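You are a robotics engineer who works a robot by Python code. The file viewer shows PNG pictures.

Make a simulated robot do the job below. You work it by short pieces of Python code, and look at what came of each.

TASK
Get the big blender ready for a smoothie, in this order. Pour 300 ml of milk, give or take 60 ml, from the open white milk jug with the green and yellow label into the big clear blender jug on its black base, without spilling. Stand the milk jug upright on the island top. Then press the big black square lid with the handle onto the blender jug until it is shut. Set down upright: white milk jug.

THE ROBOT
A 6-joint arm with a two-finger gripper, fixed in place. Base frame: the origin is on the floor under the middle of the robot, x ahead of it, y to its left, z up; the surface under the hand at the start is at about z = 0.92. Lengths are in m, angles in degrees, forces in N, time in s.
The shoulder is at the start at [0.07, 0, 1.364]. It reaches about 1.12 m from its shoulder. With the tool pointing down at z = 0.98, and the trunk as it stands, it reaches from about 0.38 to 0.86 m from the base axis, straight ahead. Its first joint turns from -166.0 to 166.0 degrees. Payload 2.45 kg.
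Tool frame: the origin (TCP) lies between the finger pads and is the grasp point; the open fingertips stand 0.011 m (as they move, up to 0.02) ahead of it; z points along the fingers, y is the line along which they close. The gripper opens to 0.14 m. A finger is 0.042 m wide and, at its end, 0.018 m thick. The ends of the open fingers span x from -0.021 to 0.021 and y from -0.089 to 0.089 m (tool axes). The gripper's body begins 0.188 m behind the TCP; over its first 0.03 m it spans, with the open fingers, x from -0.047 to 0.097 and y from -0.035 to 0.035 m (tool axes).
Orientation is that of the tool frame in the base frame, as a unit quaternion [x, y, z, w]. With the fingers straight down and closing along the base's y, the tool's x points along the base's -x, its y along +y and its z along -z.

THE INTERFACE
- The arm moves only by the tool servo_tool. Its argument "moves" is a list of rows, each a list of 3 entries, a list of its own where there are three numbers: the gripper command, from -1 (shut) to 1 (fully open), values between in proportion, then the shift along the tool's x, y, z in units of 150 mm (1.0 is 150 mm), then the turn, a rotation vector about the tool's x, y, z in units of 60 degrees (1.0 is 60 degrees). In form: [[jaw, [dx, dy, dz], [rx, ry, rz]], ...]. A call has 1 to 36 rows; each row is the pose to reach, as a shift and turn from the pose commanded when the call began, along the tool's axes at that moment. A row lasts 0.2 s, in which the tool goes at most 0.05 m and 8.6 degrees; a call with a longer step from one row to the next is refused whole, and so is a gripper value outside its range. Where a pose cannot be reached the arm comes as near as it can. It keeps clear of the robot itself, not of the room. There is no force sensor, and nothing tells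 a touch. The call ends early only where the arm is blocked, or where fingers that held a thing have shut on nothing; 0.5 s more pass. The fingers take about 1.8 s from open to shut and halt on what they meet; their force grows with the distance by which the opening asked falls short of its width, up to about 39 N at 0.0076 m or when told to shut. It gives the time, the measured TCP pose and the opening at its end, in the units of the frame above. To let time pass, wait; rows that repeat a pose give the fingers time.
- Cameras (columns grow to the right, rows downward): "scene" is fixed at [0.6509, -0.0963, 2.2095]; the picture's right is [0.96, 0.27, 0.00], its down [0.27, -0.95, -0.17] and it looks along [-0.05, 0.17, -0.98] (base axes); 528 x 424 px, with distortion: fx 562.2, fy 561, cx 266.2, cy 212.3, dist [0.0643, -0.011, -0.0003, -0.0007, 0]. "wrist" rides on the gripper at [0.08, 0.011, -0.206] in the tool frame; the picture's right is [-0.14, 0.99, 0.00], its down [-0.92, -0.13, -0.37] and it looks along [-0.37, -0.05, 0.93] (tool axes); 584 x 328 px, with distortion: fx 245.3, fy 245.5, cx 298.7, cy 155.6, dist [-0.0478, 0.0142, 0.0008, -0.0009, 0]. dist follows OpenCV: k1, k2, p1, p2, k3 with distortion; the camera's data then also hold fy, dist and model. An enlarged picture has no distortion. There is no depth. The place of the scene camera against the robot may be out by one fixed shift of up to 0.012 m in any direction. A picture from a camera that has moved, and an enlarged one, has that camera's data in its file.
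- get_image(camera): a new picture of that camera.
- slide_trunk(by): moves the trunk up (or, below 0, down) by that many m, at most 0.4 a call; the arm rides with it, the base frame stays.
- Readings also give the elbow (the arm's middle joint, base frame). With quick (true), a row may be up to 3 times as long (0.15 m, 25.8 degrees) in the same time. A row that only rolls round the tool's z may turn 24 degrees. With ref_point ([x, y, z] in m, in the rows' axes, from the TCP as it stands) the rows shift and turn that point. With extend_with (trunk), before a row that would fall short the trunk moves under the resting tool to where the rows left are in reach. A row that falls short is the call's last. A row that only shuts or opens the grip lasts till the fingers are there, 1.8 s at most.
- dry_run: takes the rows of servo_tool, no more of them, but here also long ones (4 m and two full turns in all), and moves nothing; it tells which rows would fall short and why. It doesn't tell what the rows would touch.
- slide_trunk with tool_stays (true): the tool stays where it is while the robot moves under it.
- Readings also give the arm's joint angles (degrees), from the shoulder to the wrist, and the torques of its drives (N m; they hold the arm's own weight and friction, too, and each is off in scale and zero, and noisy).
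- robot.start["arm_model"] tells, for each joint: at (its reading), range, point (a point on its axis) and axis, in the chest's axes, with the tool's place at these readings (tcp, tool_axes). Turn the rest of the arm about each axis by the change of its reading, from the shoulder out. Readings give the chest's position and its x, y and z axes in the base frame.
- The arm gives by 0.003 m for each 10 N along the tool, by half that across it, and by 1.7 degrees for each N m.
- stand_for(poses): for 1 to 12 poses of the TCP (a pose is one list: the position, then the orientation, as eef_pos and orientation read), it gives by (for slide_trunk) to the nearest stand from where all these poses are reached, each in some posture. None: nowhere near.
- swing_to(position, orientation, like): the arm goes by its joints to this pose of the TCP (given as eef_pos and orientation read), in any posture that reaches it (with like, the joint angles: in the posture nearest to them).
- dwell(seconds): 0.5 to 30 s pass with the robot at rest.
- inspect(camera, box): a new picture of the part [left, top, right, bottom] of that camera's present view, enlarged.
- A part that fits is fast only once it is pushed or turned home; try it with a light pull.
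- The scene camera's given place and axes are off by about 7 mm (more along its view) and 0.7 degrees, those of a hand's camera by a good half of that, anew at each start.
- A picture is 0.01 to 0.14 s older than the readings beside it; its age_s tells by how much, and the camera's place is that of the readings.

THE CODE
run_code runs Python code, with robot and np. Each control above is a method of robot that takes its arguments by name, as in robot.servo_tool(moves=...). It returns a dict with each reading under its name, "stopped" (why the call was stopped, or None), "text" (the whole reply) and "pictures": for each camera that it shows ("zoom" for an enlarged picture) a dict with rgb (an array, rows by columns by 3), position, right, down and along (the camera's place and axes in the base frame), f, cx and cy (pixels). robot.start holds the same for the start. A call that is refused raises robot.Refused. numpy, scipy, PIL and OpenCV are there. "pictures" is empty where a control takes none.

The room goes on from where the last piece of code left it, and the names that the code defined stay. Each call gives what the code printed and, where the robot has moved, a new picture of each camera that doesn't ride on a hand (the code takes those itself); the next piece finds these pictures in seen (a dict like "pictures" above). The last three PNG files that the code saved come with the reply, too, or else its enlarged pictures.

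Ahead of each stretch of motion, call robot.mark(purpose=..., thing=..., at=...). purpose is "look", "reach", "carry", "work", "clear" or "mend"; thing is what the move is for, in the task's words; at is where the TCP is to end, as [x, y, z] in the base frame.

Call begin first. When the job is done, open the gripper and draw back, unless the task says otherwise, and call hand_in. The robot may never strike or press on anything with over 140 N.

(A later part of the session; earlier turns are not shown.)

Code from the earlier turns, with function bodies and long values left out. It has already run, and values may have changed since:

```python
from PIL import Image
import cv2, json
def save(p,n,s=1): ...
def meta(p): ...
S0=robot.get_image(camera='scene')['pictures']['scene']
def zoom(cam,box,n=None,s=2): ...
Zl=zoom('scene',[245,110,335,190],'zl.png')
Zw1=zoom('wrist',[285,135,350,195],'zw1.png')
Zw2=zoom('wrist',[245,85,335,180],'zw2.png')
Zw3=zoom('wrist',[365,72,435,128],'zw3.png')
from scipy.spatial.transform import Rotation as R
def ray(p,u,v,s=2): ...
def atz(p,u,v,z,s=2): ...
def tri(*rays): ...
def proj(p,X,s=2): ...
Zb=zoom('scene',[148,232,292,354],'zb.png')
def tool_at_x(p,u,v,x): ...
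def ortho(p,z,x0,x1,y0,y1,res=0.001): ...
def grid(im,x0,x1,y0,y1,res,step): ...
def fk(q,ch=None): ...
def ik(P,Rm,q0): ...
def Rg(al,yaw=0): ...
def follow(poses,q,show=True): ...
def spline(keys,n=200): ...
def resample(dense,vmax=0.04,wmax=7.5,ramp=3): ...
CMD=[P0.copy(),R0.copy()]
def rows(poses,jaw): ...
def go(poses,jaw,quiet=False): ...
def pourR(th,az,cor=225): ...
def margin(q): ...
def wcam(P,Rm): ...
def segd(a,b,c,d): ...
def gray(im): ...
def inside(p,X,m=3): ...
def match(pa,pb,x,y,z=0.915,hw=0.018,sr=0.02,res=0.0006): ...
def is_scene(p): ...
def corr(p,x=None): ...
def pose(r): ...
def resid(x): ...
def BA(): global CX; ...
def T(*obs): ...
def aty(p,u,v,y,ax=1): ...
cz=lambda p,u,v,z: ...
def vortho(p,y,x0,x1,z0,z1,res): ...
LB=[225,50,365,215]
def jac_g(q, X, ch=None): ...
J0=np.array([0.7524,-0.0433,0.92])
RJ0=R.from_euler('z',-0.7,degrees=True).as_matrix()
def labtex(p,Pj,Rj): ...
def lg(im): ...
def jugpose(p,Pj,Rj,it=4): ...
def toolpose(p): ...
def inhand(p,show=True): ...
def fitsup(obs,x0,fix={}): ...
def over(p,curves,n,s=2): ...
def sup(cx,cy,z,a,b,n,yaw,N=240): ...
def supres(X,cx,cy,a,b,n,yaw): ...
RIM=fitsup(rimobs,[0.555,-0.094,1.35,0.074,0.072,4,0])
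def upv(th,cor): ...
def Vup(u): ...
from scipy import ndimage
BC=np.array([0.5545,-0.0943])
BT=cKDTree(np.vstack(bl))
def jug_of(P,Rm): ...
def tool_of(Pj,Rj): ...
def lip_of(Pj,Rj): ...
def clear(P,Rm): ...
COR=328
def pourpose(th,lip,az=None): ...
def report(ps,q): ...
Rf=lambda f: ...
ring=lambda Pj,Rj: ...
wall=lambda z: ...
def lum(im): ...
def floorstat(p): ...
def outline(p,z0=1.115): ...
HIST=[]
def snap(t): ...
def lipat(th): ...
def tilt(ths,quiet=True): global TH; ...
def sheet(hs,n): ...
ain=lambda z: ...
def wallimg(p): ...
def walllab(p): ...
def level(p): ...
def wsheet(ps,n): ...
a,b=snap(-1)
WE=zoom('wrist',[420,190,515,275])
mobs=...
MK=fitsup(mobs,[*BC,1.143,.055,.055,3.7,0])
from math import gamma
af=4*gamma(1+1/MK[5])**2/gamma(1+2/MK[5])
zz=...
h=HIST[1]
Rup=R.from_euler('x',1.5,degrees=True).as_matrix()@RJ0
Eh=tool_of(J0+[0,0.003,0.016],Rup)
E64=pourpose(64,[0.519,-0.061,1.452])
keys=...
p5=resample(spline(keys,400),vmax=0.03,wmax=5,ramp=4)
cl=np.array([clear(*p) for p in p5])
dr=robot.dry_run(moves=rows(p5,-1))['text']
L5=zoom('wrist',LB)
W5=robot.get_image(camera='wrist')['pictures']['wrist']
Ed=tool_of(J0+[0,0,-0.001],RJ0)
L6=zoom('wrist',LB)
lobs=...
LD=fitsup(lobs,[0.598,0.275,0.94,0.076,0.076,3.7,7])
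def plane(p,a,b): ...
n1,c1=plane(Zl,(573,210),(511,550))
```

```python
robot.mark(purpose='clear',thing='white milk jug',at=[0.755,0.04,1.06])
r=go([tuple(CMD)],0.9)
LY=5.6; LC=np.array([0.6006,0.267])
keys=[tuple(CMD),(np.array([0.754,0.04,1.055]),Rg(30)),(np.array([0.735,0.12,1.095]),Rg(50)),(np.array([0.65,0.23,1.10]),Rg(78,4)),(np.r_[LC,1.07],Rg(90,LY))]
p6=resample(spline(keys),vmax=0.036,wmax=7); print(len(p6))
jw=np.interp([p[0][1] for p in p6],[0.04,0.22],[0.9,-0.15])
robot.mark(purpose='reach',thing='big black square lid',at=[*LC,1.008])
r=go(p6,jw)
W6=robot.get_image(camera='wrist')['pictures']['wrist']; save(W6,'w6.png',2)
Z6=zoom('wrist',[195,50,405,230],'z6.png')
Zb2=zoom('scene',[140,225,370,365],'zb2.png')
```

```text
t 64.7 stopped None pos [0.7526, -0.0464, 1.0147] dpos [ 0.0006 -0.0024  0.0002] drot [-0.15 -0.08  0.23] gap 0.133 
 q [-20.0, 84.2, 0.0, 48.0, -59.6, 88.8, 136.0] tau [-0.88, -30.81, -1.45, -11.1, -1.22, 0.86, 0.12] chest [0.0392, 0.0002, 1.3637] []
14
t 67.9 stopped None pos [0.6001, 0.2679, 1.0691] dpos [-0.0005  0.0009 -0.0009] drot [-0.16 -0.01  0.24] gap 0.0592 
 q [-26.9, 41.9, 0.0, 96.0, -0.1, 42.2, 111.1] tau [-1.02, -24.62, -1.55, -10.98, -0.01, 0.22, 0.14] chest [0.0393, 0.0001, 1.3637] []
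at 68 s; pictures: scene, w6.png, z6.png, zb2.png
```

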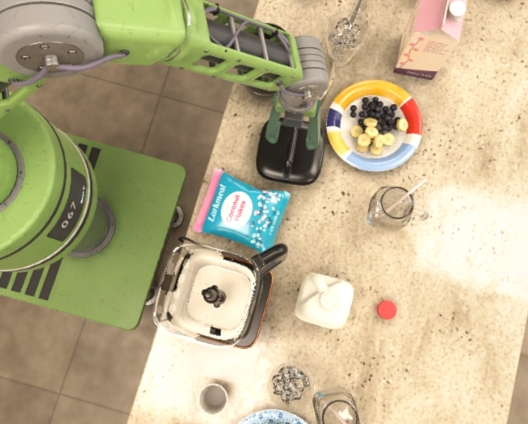

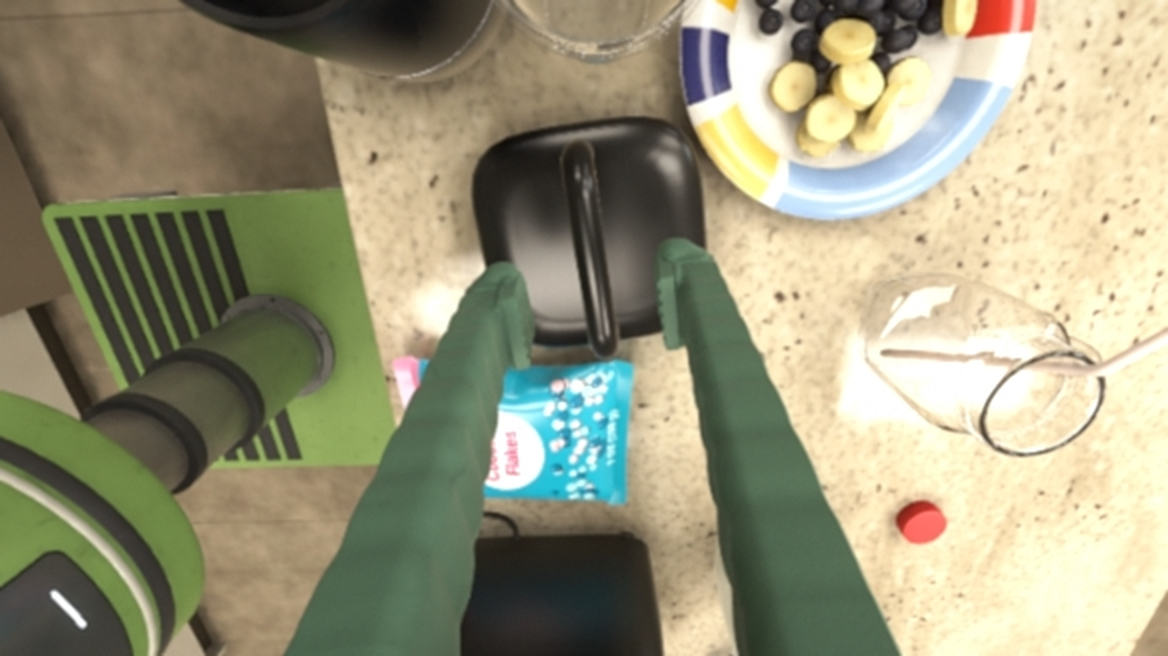

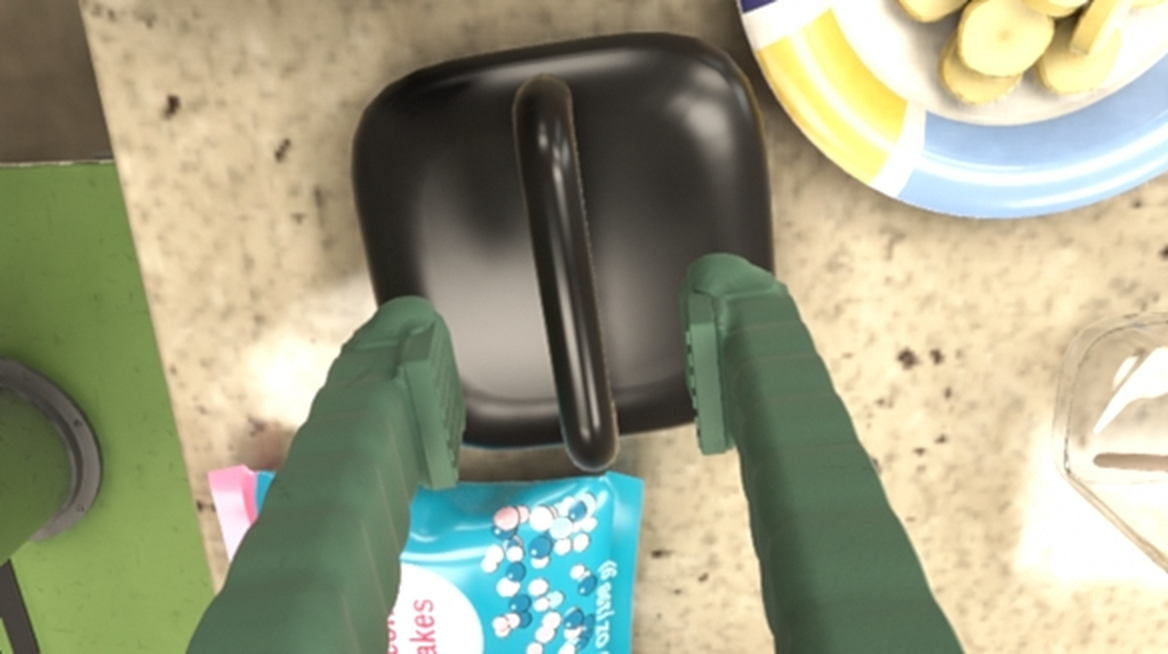

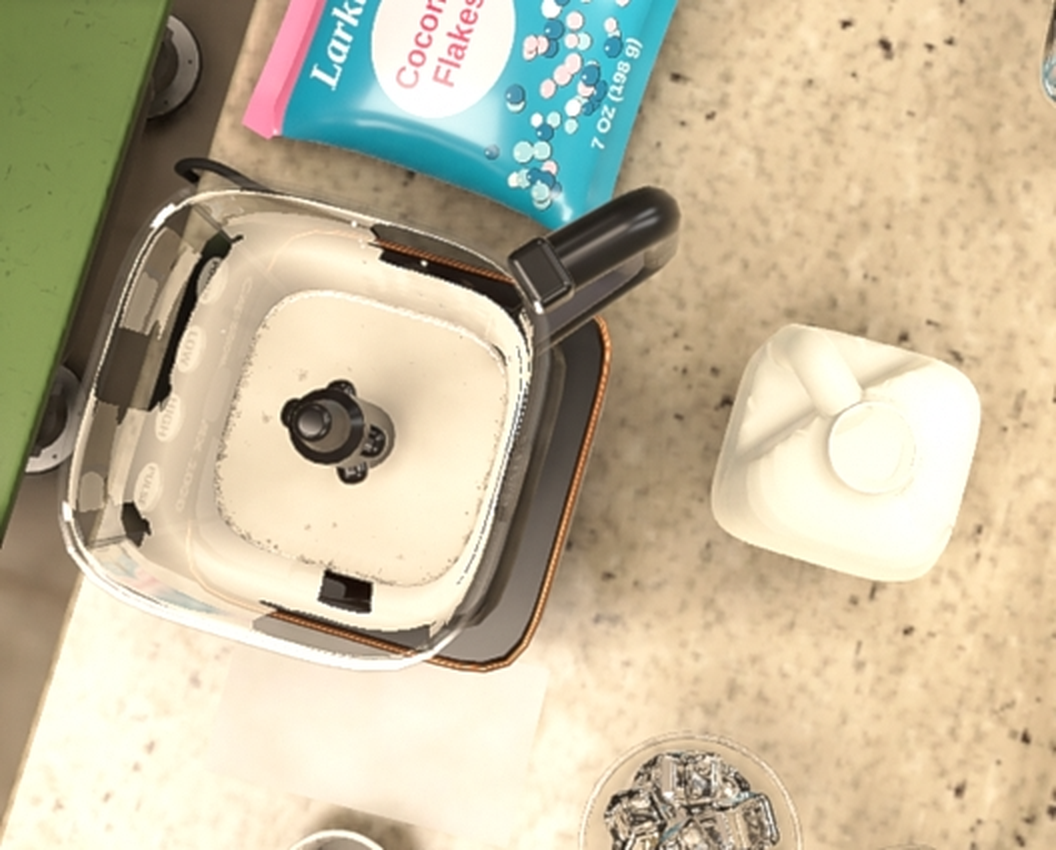

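```python
l6=(Z6,[(351,170),(362,110),(400,76),(470,56),(560,40),(650,31),(705,40),(745,75),(765,125),(773,220),(358,235),(373,295),(490,449),(545,447),(640,434),(685,425)])
LD=fitsup(lobs+[l6],LD); LD6=fitsup([l6],LD,{2:0.95}); fitsup(lobs[:1],LD,{2:0.95}); fitsup([lobs[0],l6],LD)
for uv in [((518+580)/2,180),((537+598)/2,290),((557+614)/2,410)]: print(cz(Z6,*uv,1.012))
print('width',np.linalg.norm(cz(Z6,537,294,1.012)-cz(Z6,597,286,1.012)))
a_=(BC[0]-.1,BC[0]+.1,BC[1]-.1,BC[1]+.1); b_=(LC[0]-.1,LC[0]+.1,LC[1]-.1,LC[1]+.1)
o1=ortho(corr(Zb),1.3504,*a_,0.00025)[:800,:800]; o2=ortho(corr(Zl),0.95,*b_,0.00025)[:800,:800]
o2=cv2.warpAffine(o2,cv2.getRotationMatrix2D((400,400),-LY,1),(800,800))
ims=[]
for o in (o1,o2):
    o=o.copy()
    for x,y,_ in sup(0,0,0,.073,.073,3.7,0,80): cv2.circle(o,(int(round(400+x/.00025)),int(round(400-y/.00025))),1,(255,0,0),-1)
    cv2.drawMarker(o,(400,400),(255,0,0)); ims.append(o)
Image.fromarray(np.hstack(ims)).save('a.png')
```

```text
fit [0.6003 0.2683 0.9454 0.0771 0.0778 3.9281 5.7755] rms 0.00092
fit [0.6    0.2696 0.95   0.0765 0.0759 3.9384 5.94  ] rms 0.00024
fit [0.6006 0.267  0.95   0.0765 0.0778 3.8777 6.0653] rms 0.00033
fit [0.6002 0.2685 0.9449 0.0771 0.0775 3.9269 6.0664] rms 0.00051
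[0.596  0.3082 1.012 ]
[0.5999 0.2747 1.012 ]
[0.6039 0.2343 1.012 ]
width 0.01865159192972597
at 68 s; pictures: a.png
```

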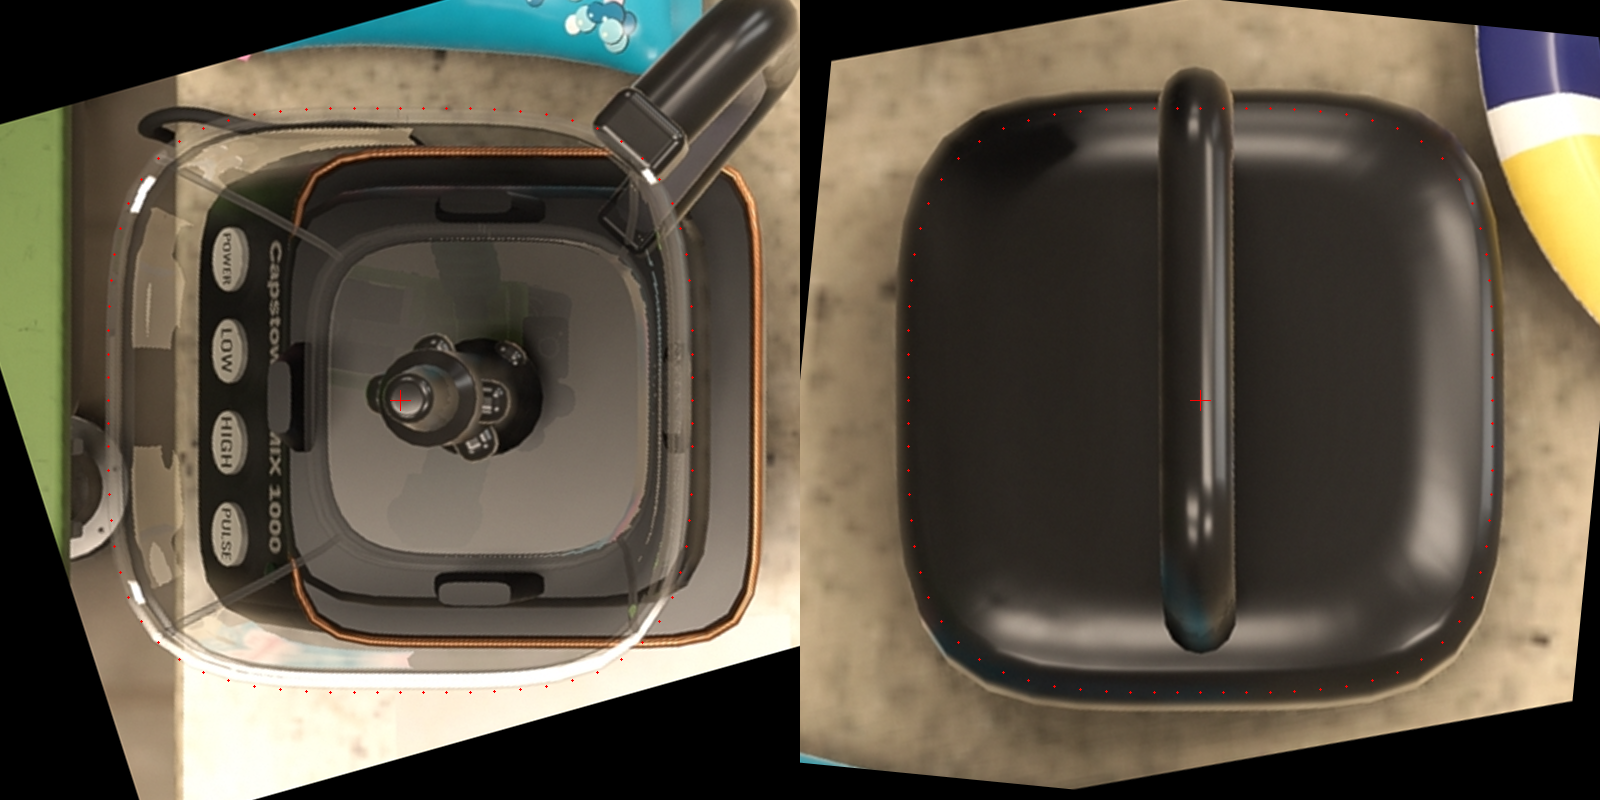

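```python
LC=np.array([0.6004,0.2685]); LY=6.0; GL=np.r_[LC,1.009]; RL=Rg(90,LY)
robot.mark(purpose='reach',thing='big black square lid',at=GL.tolist())
p7=resample(spline([tuple(CMD),(GL,RL)]),vmax=0.025,ramp=2)
r=go(p7+[(GL,RL)],list(np.linspace(-0.2,-0.45,len(p7)))+[-1.0])
LB2=[170,40,430,240]
Z7=zoom('wrist',LB2,'z7.png'); POL=toolpose(Z7); print(POL[0])
Z7s=zoom('scene',[240,90,345,195],'z7s.png')
```

```text
t 70.6 stopped None pos [0.5987, 0.2694, 1.0074] dpos [-0.0017  0.0009 -0.0016] drot [ 0.01 -0.16 -0.25] gap 0.0142 
 q [-26.9, 47.6, 0.0, 96.3, -0.1, 35.9, 111.2] tau [-0.91, -25.63, -1.2, -9.69, -0.16, 0.16, 0.18] chest [0.0392, 0.0002, 1.3637] []
[0.5991 0.2695 1.0071]
at 71 s; pictures: scene, z7.png, z7s.png
```

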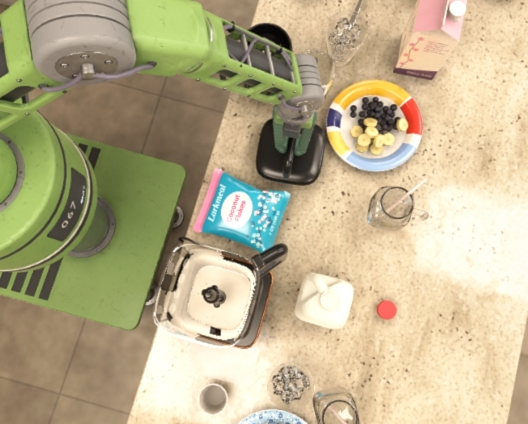

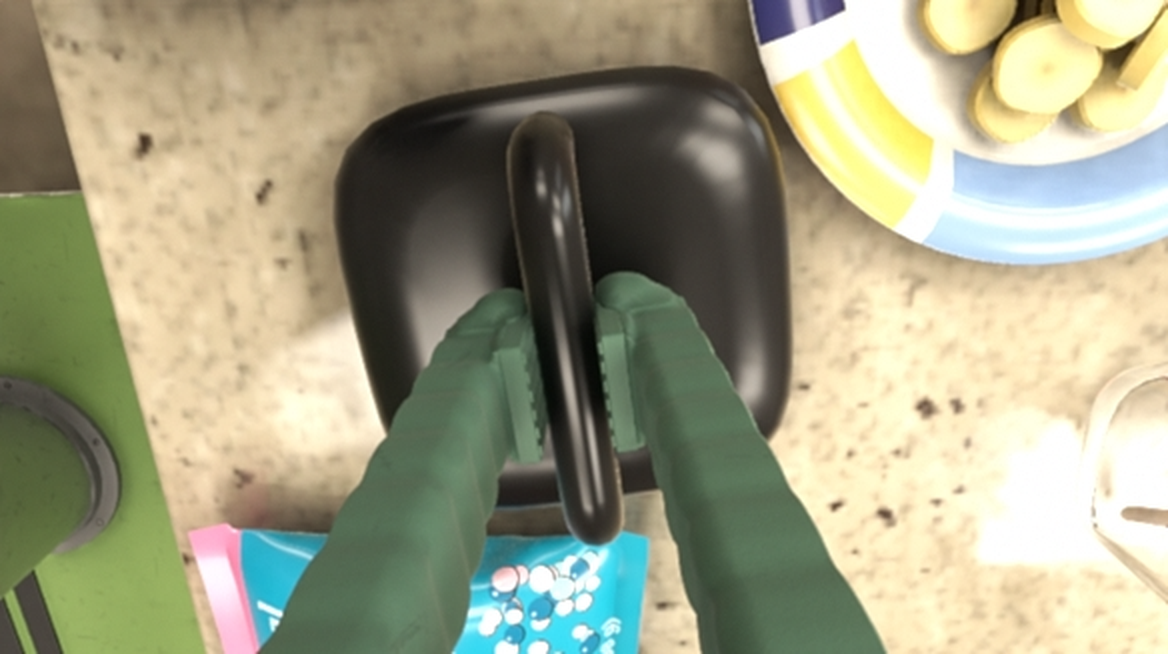

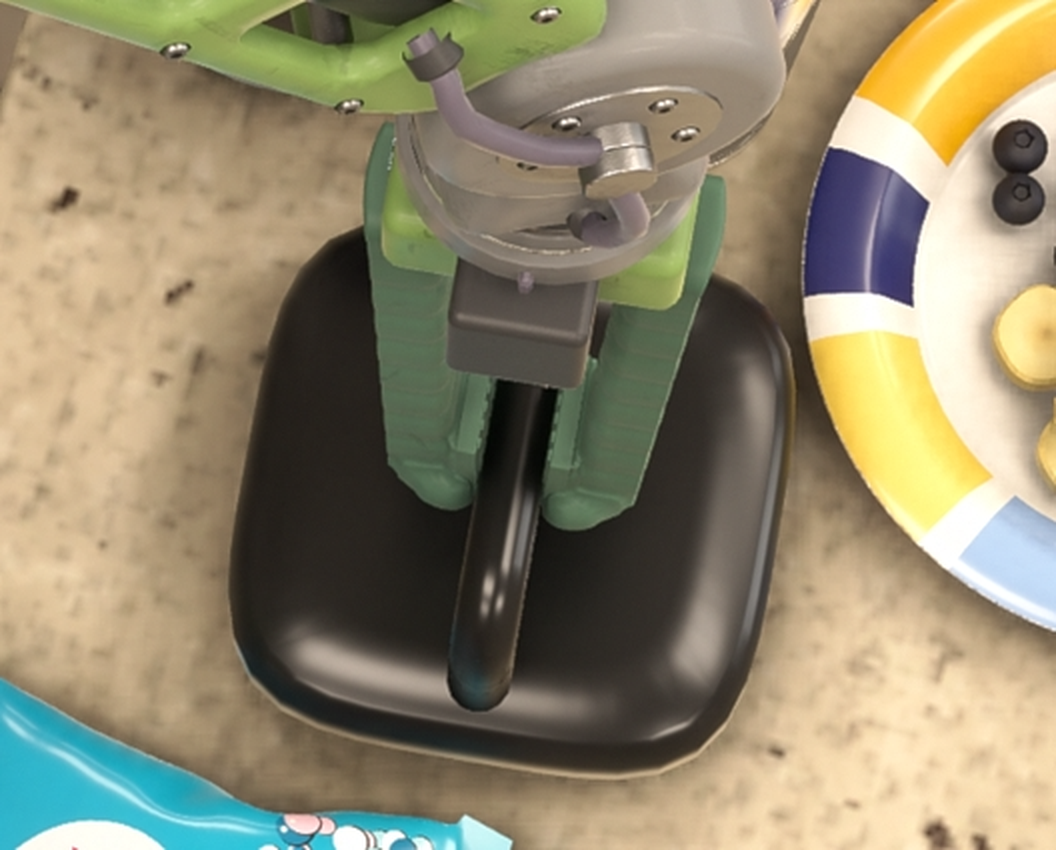

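```python
BC=np.array([0.5545,-0.094]); RB=Rg(90,0.0)
keys=[tuple(CMD),(np.array([0.598,0.255,1.13]),Rg(90,5)),(np.array([0.585,0.175,1.39]),Rg(90,3)),(np.array([0.57,0.06,1.478]),Rg(90,1)),(np.array([BC[0],BC[1]+0.0005,1.455]),RB)]
p8=resample(spline(keys),vmax=0.042,ramp=4)
lidp=np.vstack([sup(0,0,-0.089,a,a,3.9,0,80) for a in (.077,.07,.06,.05,.04,.02)])
print(len(p8),np.round([BT.query(lidp+p[0])[0].min() for p in p8],3)); print(robot.dry_run(moves=rows(p8,-1))['text'])
robot.mark(purpose='carry',thing='big black square lid',at=[*BC,1.42])
r=go(p8,-1.0)
Z8=zoom('wrist',LB2); PO8=toolpose(Z8); print(PO8[0])
Z8s=zoom('scene',[140,228,292,356])
over(Z8,[sup(*RIM,N=80)],'a.png'); over(Z8s,[sup(*BC,PO8[0][2]-0.06,.0765,.0765,3.9,0,80)],'b.png');
```

```text
20 [0.197 0.196 0.193 0.187 0.178 0.157 0.144 0.134 0.121 0.107 0.088 0.065 0.04  0.032 0.036 0.035 0.03  0.023 0.017 0.013]
every row is in reach
t 75.1 stopped None pos [0.5561, -0.0939, 1.4526] dpos [ 0.0016 -0.0004 -0.0024] drot [-0.24 -0.08 -0.  ] gap 0.0142 
 q [10.9, 9.4, 0.0, 85.7, -0.2, 84.7, 79.1] tau [-1.19, -17.17, -1.31, -15.58, -0.31, 0.18, 0.12] chest [0.0395, 0.0003, 1.3637] []
[ 0.5547 -0.0941  1.4525]
at 75 s; pictures: scene, a.png, b.png
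```

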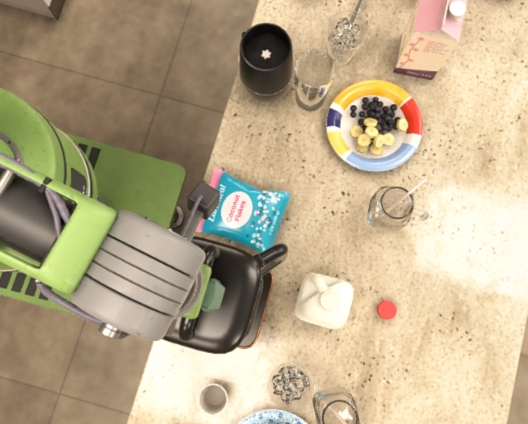

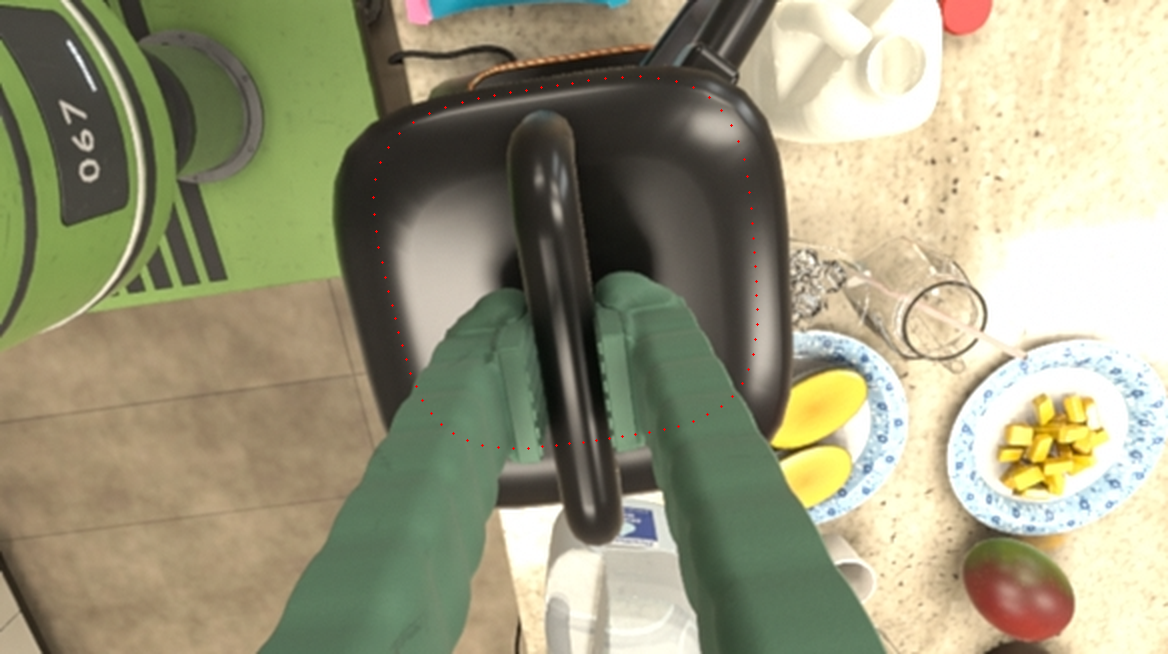

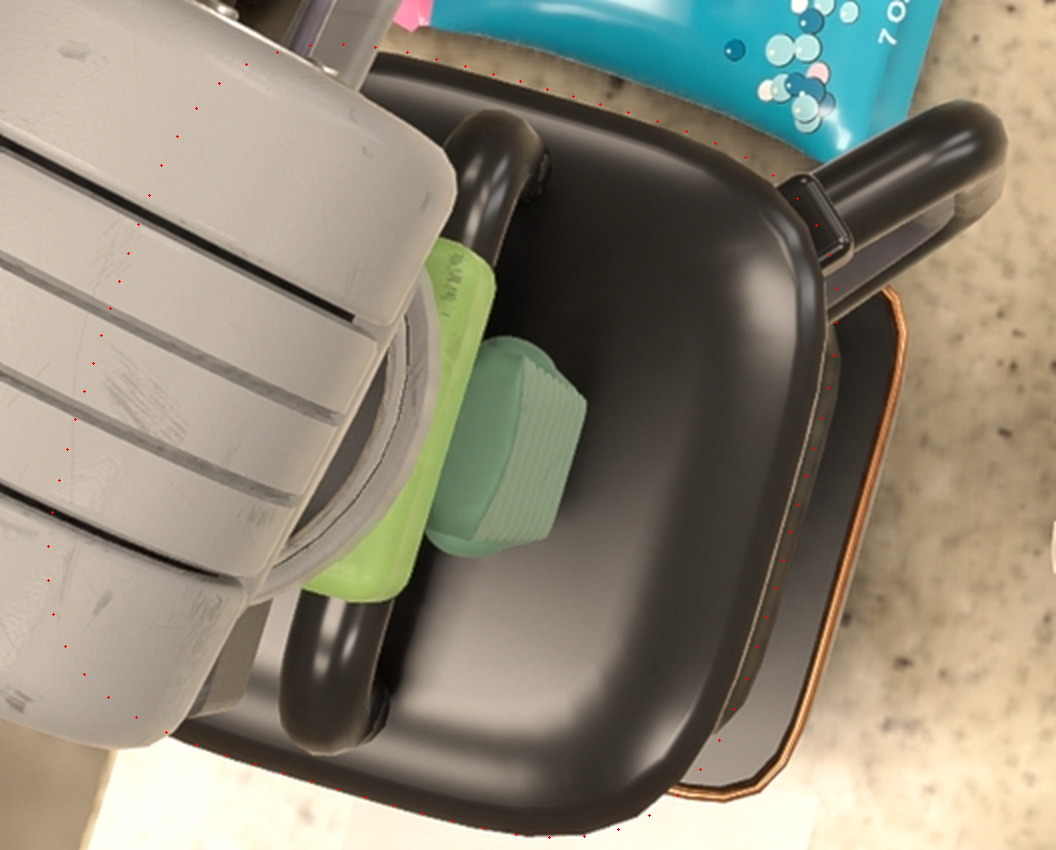

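```python
def edges(p,par,angs,w=0.004,sign=1):
    C_=np.array([par[0],par[1],par[2]]);Xs=sup(*par,N=360)[np.array(angs)%360];out=[]
    for X_ in Xs:
        d=(X_-C_)/np.linalg.norm(X_-C_); t=np.arange(-w,w,0.00005); uv=proj(corr(p),X_+t[:,None]*d,1).astype(np.float32)
        I=cv2.remap(lum(p['rgb']),uv[None,:,0],uv[None,:,1],cv2.INTER_LINEAR)[0]; g_=sign*ndimage.gaussian_filter1d(I,6,order=1); j=g_.argmax()
        out.append(tuple((uv[j]+.5)*2-.5))
    return (p,out)
zf=PO8[0][2]-0.06
e=(Z8s,[(380,53),(480,77),(600,110),(700,142),(760,178),(826,300),(822,370),(796,480),(765,600),(735,690),(700,760),(660,800),(610,826),(550,836),(470,824),(360,795),(260,766),(185,741)])
fitsup([e],[*BC,zf,.076,.076,3.9,0],{2:zf,3:0.0757,5:3.9})
ang=list(range(-30,200,4))+list(range(256,262,2))
for p,c,z,yw in ((Z7,POL[0][:2],POL[0][2]-0.057,6),(Z8,PO8[0][:2],PO8[0][2]-0.057,0),(Z6,LC,0.95,6)):
    aa=ang if p is Z7 else ([x for x in ang if not 35<x<125] if p is Z8 else list(range(0,185,4)))
    f_=fitsup([edges(p,[*c,z,.0765,.0765,3.9,yw],aa)],[*c,z,.076,.076,3.9,yw],{2:z}); print('  offset from',c,f_[:2]-c)
fitsup([edges(Z7s,[*LC,.95,.0765,.0765,3.9,6],list(range(140,400,4)))],[*LC,.95,.076,.076,3.9,6],{2:.95});
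fitsup([edges(Zl,[*LC,.95,.0765,.0765,3.9,6],list(range(110,430,4)))],[*LC,.95,.076,.076,3.9,6],{2:.95});
print('bar in scene',cz(Z8s,497,153,1.445),cz(Z8s,327,712,1.445),cz(Z8s,345,605,1.457))
print('milk mouth',cz(Z8,895,66,1.1719),cz(Zb2,872,448,1.1719))
print('block corner',T((Zb,(836,236)),(Zw1,(672,355))),cz(Z8,740,72,1.35), 'block2',T((Zb,(792,157)),(Zw1,(727,283))),cz(Z8,697,43,1.35))
print(np.degrees(R.from_matrix(PO8[1]@RB.T).as_rotvec()),np.degrees(R.from_matrix(POL[1]@RL.T).as_rotvec()))
```

```text
fit [ 0.5536 -0.0947  1.3925  0.0757  0.0758  3.9     0.3097] rms 0.00018
fit [0.5994 0.2702 0.9501 0.0757 0.0755 3.8635 5.6515] rms 0.00042
  offset from [0.5991 0.2695] [0.0003 0.0008]
fit [ 0.5551 -0.0941  1.3955  0.0758  0.0759  3.9914  0.0359] rms 0.00063
  offset from [ 0.5547 -0.0941] [ 0.0003 -0.    ]
fit [0.6007 0.2618 0.95   0.0759 0.0835 4.0506 5.9061] rms 0.00024
  offset from [0.6004 0.2685] [ 0.0003 -0.0067]
fit [0.5999 0.2679 0.95   0.0758 0.0771 3.794  5.9128] rms 0.00017
fit [0.6003 0.2679 0.95   0.0758 0.077  3.8413 6.0725] rms 0.0002
bar in scene [ 0.5549 -0.0376  1.445 ] [ 0.5543 -0.152   1.445 ] [ 0.5533 -0.1307  1.457 ]
milk mouth [ 0.7499 -0.0431  1.1719] [ 0.7501 -0.0444  1.1719]
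block corner (array([ 0.6255, -0.0297,  1.3505]), [0.0009, 0.0009]) [ 0.627  -0.0268  1.35  ] block2 (array([ 0.6118, -0.0171,  1.3518]), [0.0002, 0.0002]) [ 0.6123 -0.0148  1.35  ]
[-0.2231 -0.1334 -0.1102] [ 0.0446 -0.2925 -0.374 ]
at 75 s; pictures: none, as the robot has not moved
```

```python
PX=np.array([0.5553,-0.0925]); RB2=R.from_euler('xz',[0.15,-0.1],degrees=True).as_matrix()@RB
robot.mark(purpose='work',thing='press the big black square lid onto the blender jug',at=[*PX,1.415])
def down(zs,jaw=-1.0): return go([(np.r_[PX,z],RB2) for z in zs],jaw)
r=down([1.451,1.446,1.441,1.436,1.431,1.427,1.424])
Z9=zoom('wrist',LB2,'a.png'); print(toolpose(Z9)[0]); Z9s=zoom('scene',[140,228,292,356],'b.png')
print(jac_g(r['joint angles'],np.array(r['eef_pos']))/9.81)
```

```text
t 76.7 stopped None pos [0.5562, -0.0916, 1.4262] dpos [0.0009 0.0009 0.0022] drot [-0.07 -0.08  0.18] gap 0.0142 
 q [10.8, 9.5, 0.0, 89.6, 0.1, 80.8, 79.1] tau [-0.76, -14.2, -1.15, -12.21, -0.13, -0.01, 0.1] chest [0.0406, 0.0004, 1.3639] []
[ 0.5555 -0.0924  1.4265]
[-0.     -0.4959 -0.     -0.3875  0.0013 -0.0019 -0.    ]
at 77 s; pictures: scene, a.png, b.png
```

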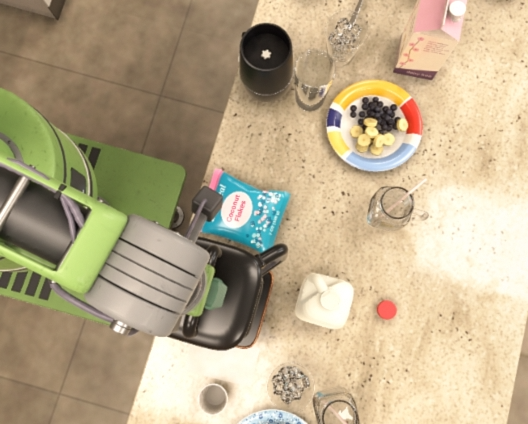

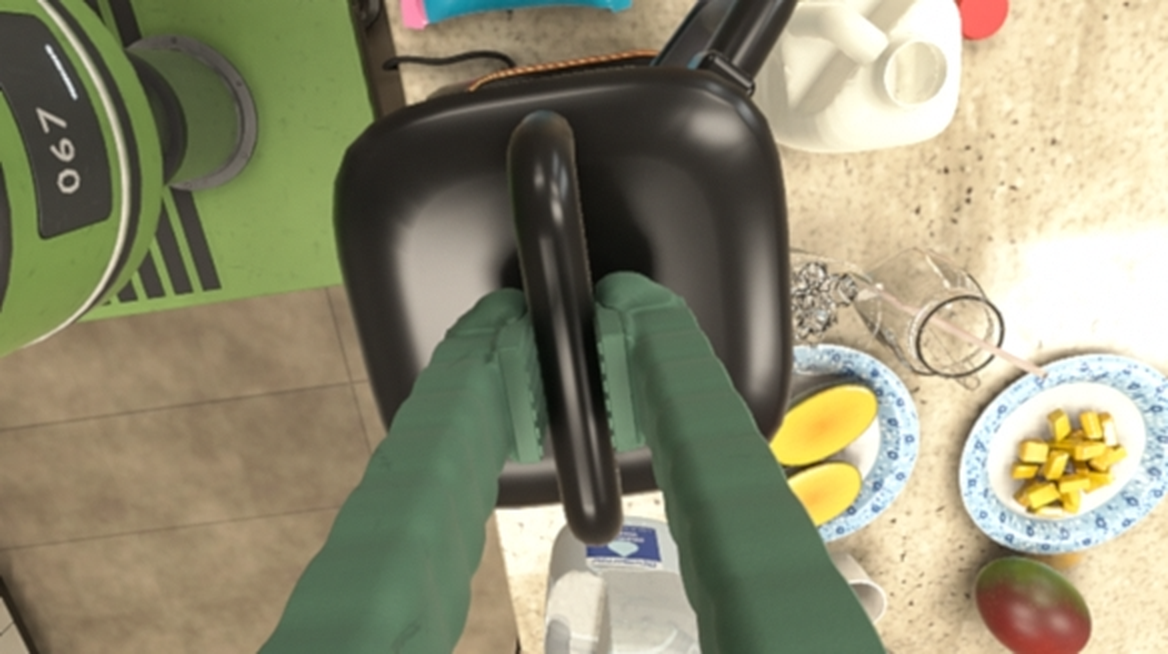

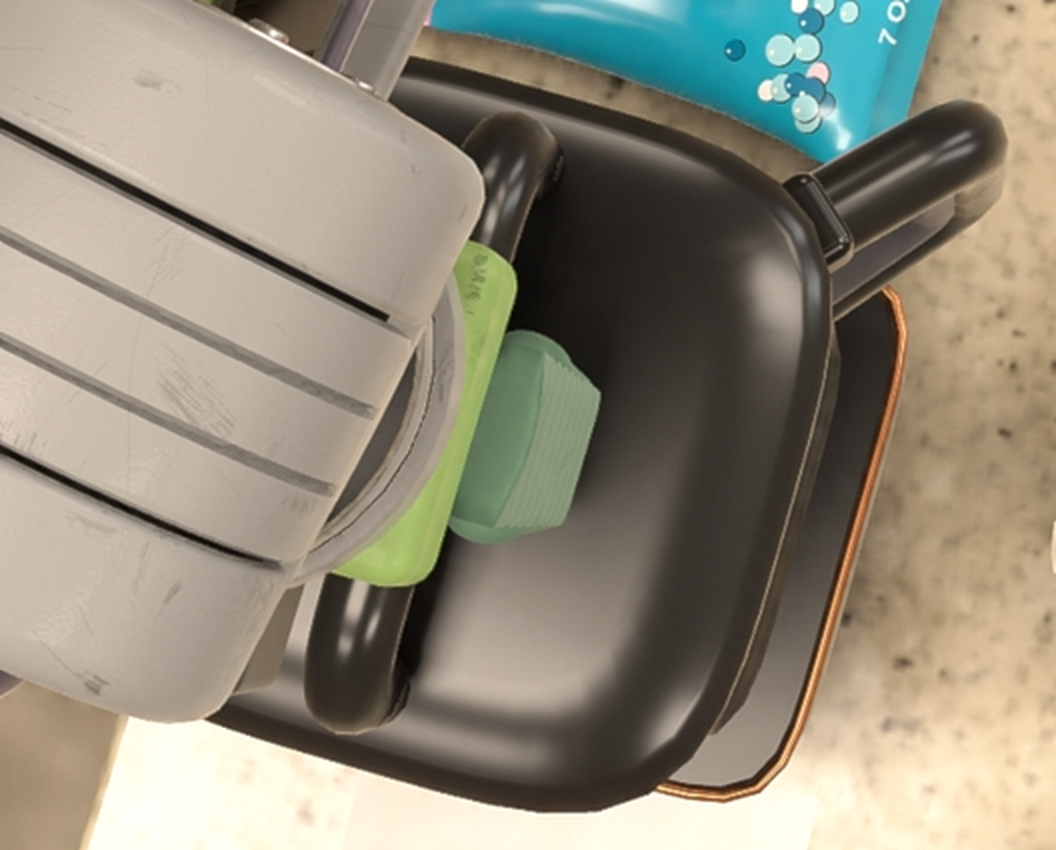

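```python
zc=1.424
for k in range(4):
    r=down([zc-0.002,zc-0.004,zc-0.006]); zc-=0.006
    give=r['eef_pos'][2]-zc; F=(r['joint torques'][1]+16)/0.496; print('  zc',round(zc,4),'give',round(give,4),'F',round(F,1))
    if give>0.011 or F>38 or r['stopped']: break
Z10=zoom('wrist',LB2,'a.png'); print(toolpose(Z10)[0]); Z10s=zoom('scene',[140,228,292,356],'b.png')
```

```text
t 77.5 stopped None pos [0.556, -0.0917, 1.4259] dpos [0.0007 0.0008 0.0079] drot [-0.07 -0.41  0.1 ] gap 0.0142 
 q [10.9, 9.4, 0.0, 89.8, 0.1, 80.5, 79.1] tau [-0.83, -9.72, -0.83, -4.45, -0.94, 0.79, 0.3] chest [0.0401, 0.0005, 1.364] []
  zc 1.418 give 0.0079 F 12.7
t 78.3 stopped None pos [0.5556, -0.0946, 1.4256] dpos [ 0.0003 -0.0021  0.0136] drot [-0.15 -0.49  0.1 ] gap 0.0142 
 q [11.0, 9.5, 0.0, 89.8, 0.1, 80.2, 79.0] tau [-2.34, -5.36, -1.49, 3.52, 0.94, 1.2, 0.14] chest [0.0387, 0.0003, 1.3645] []
  zc 1.412 give 0.0136 F 21.5
[ 0.5559 -0.0928  1.4254]
at 78 s; pictures: scene, a.png, b.png
```

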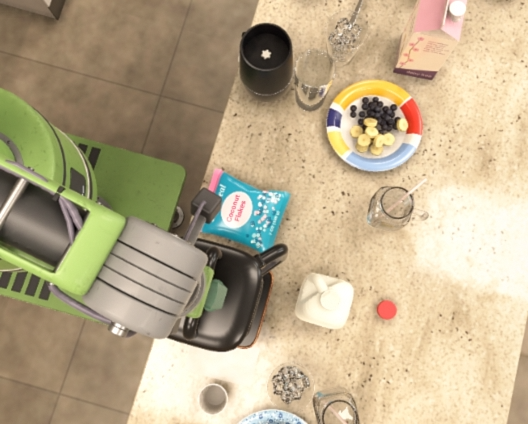

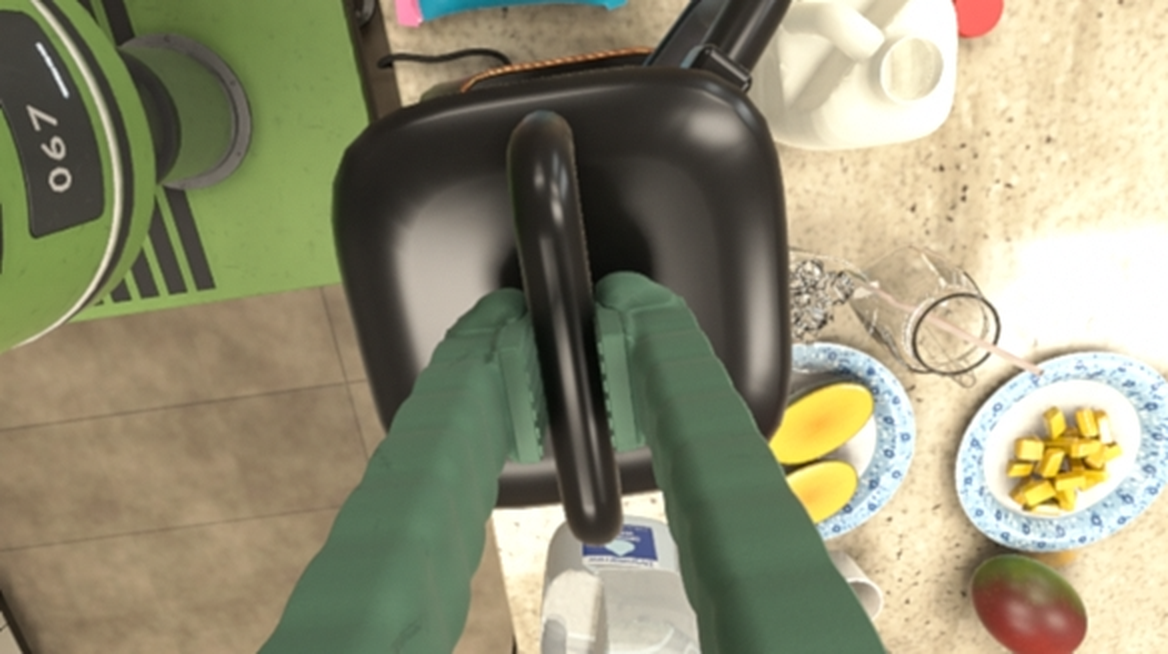

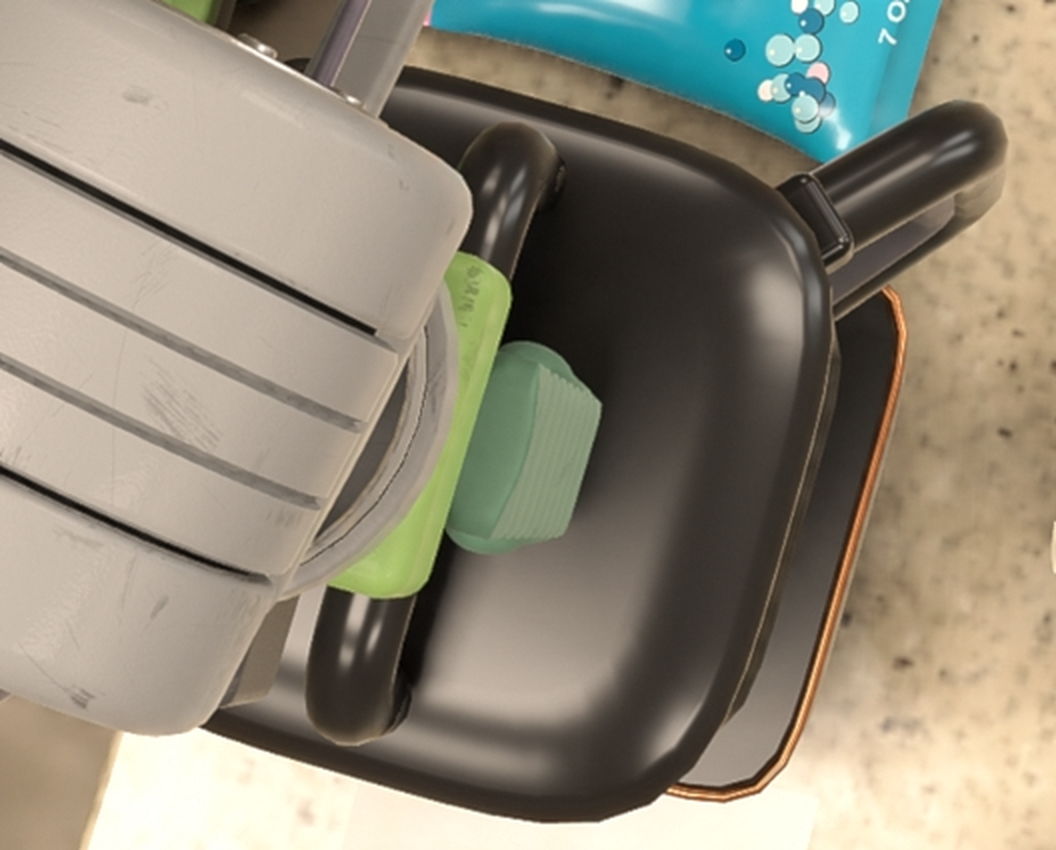

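```python
for p in (Z9s,Z10s):
    zf=1.362
    e=edges(p,[*BC,zf,.0758,.0758,3.9,0],list(range(58,108,2))+list(range(246,308,2)),w=0.004)
    e2=edges(p,[*BC,zf,.0758,.0758,3.9,0],list(range(-24,20,3)),w=0.002,sign=-1)
    fitsup([e,e2],[*BC,zf,.076,.076,3.9,0],{2:zf,3:0.0758,5:3.9})
    fitsup([e,e2],[*BC,zf,.076,.076,3.9,0],{4:0.0758,3:0.0758,5:3.9})
print('column',T((Zb,(446,435)),(Zw2,(581,353))))
BB=[315,45,365,85]; A0=zoom('wrist',BB,'a.png'); B0=zoom('scene',[225,232,300,292],'b.png')
```

```text
fit [ 0.5534 -0.0916  1.362   0.0758  0.0765  3.9    -0.1113] rms 9e-05
fit [ 0.5536 -0.0916  1.3697  0.0758  0.0758  3.9    -0.1366] rms 7e-05
fit [ 0.5541 -0.0938  1.362   0.0758  0.0764  3.9    -0.0952] rms 9e-05
fit [ 0.5543 -0.0937  1.3686  0.0758  0.0758  3.9    -0.1192] rms 7e-05
column (array([ 0.5547, -0.0937,  1.3296]), [0.0002, 0.0002])
at 78 s; pictures: a.png, b.png
```

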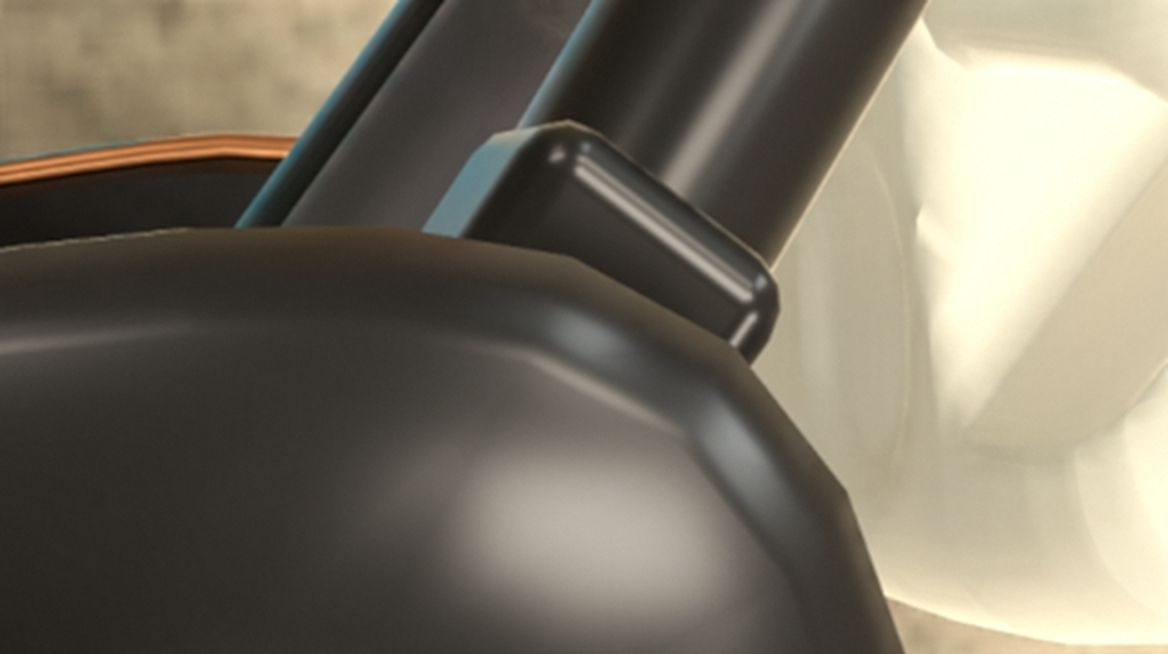

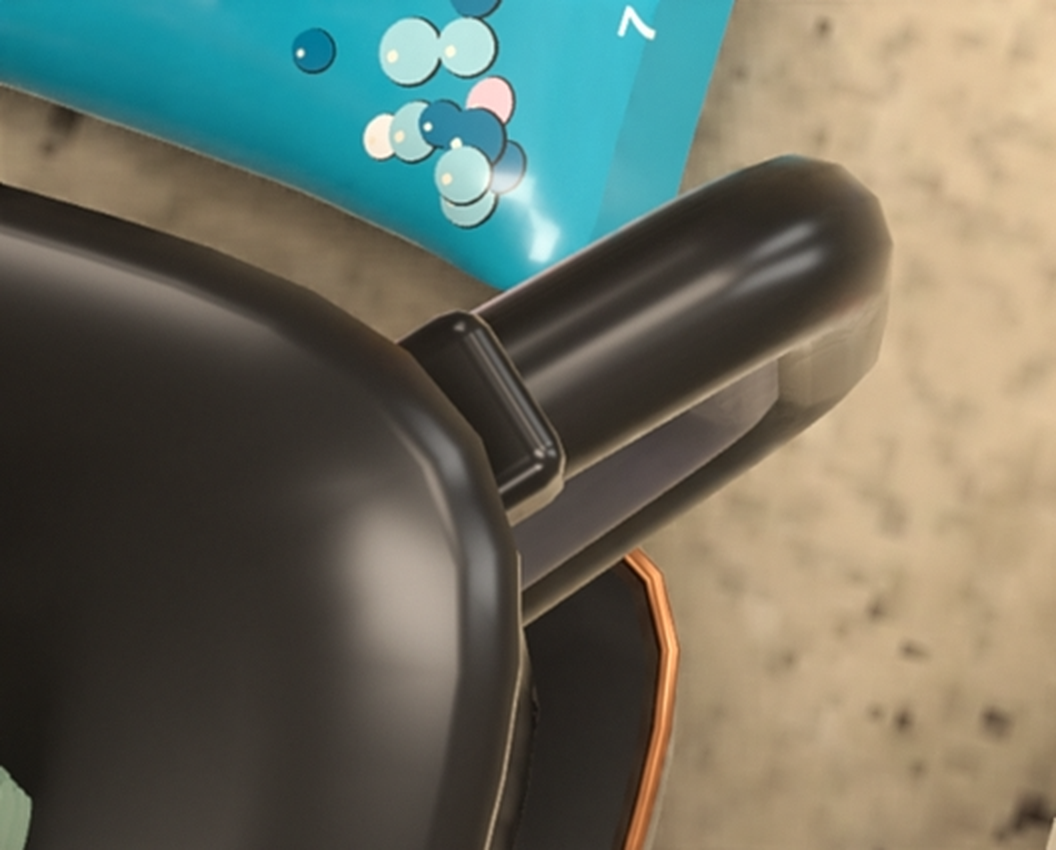

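```python
PX=np.array([0.5555,-0.094])
robot.mark(purpose='work',thing='light pull on the big black square lid',at=[*PX,1.4285])
r=down([1.417,1.422,1.426,1.4285])
A1=zoom('wrist',BB); B1=zoom('scene',[225,232,300,292]); print(toolpose(A1)[0]); Z11s=zoom('scene',[140,228,292,356])
e=edges(Z11s,[*BC,zf,.0758,.0758,3.9,0],list(range(58,108,2))+list(range(246,308,2)),w=0.004); e2=edges(Z11s,[*BC,zf,.0758,.0758,3.9,0],list(range(-24,20,3)),w=0.002,sign=-1)
fitsup([e,e2],[*BC,zf,.076,.076,3.9,0],{4:0.0758,3:0.0758,5:3.9})
Image.fromarray(np.hstack([A0['rgb'],A1['rgb']])).save('a.png'); Image.fromarray(np.hstack([B0['rgb'],B1['rgb'],np.clip(128+3*(B1['rgb'].astype(int)-B0['rgb']),0,255).astype(np.uint8)])).save('b.png')
```

```text
t 79.4 stopped None pos [0.5556, -0.0947, 1.4256] dpos [ 0.0001 -0.0007 -0.0029] drot [-0.15 -0.49  0.1 ] gap 0.0142 
 q [11.1, 9.2, 0.0, 90.0, 0.1, 80.3, 78.8] tau [-0.34, -20.19, -1.13, -17.0, -0.3, 0.63, 0.15] chest [0.0415, 0.0001, 1.3634] []
[ 0.5558 -0.0928  1.4254]
fit [ 0.5543 -0.0938  1.3686  0.0758  0.0758  3.9    -0.0671] rms 7e-05
at 79 s; pictures: scene, a.png, b.png
```

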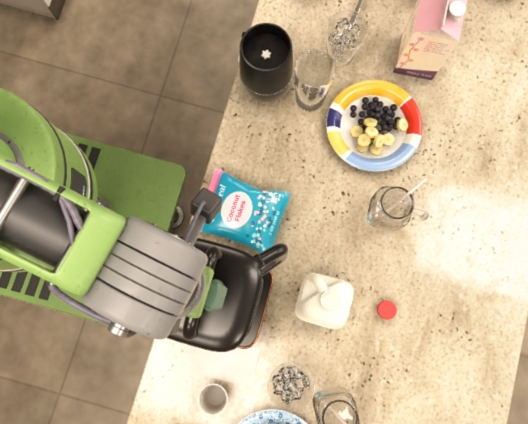

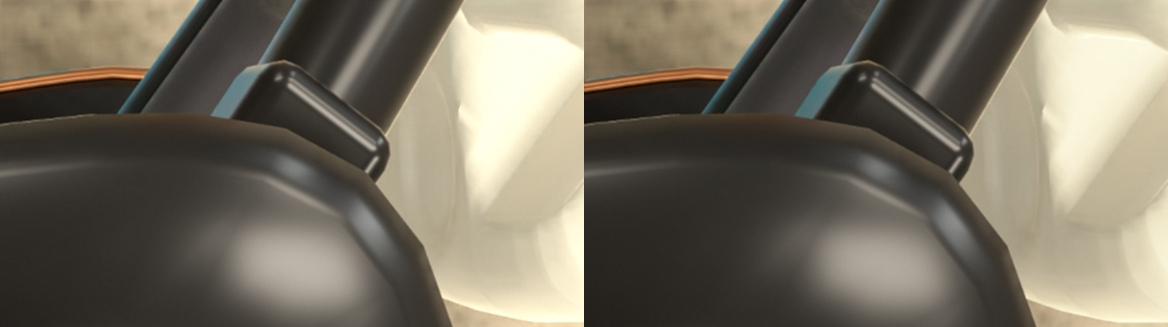

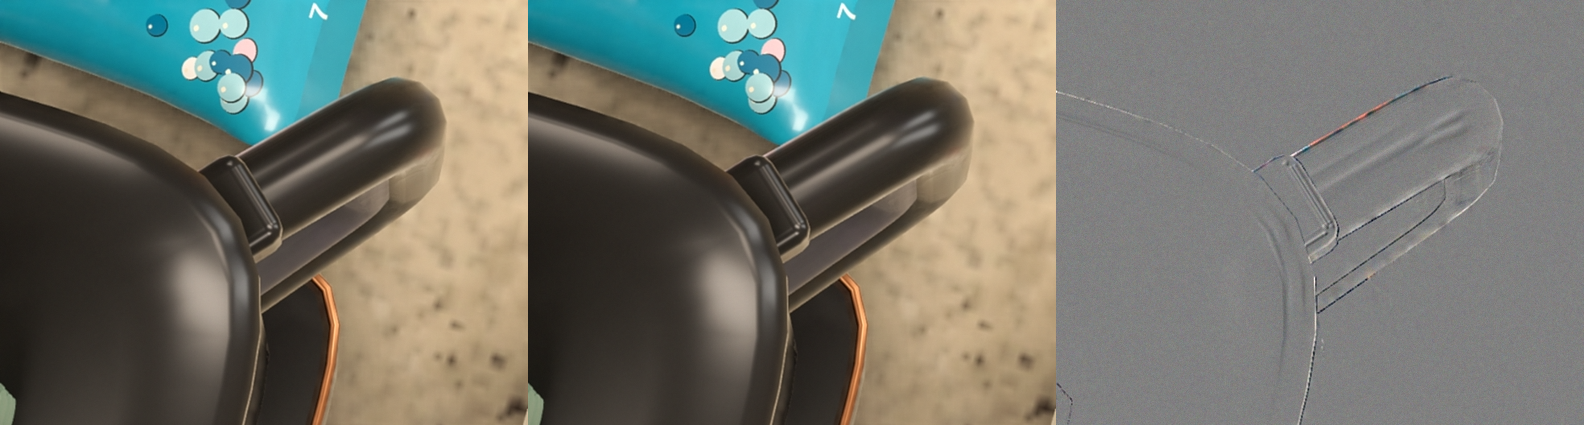

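```python
END=np.array([0.485,-0.07,1.59])
robot.mark(purpose='clear',thing='big black square lid',at=END.tolist())
Pn=np.r_[PX,1.4258]
p9=resample(spline([(Pn,RB2),(np.r_[PX,1.48],RB2),(END,RB2)]),vmax=0.035)
r=go([(Pn,RB2),(Pn,RB2)]+p9,[-1,-0.35]+list(np.linspace(-0.2,1,len(p9))))
SE=robot.get_image(camera='scene')['pictures']['scene']; Image.fromarray(np.hstack([S0['rgb'],SE['rgb']])).resize((1584,636),Image.LANCZOS).save('a.png')
ZE=zoom('scene',[120,210,400,400],'b.png')
WEnd=zoom('wrist',[130,0,480,260],'c.png')
```

```text
t 82.5 stopped None pos [0.4866, -0.0715, 1.5896] dpos [ 0.0016 -0.0015 -0.0004] drot [-0.15 -0.    0.26] gap 0.1399 
 q [9.7, 2.6, 0.0, 73.5, -0.1, 103.9, 80.1] tau [-0.62, -13.32, -1.31, -13.28, -0.07, 0.2, 0.11] chest [0.0412, 0.0, 1.3636] []
at 82 s; pictures: scene, a.png, b.png, c.png
```

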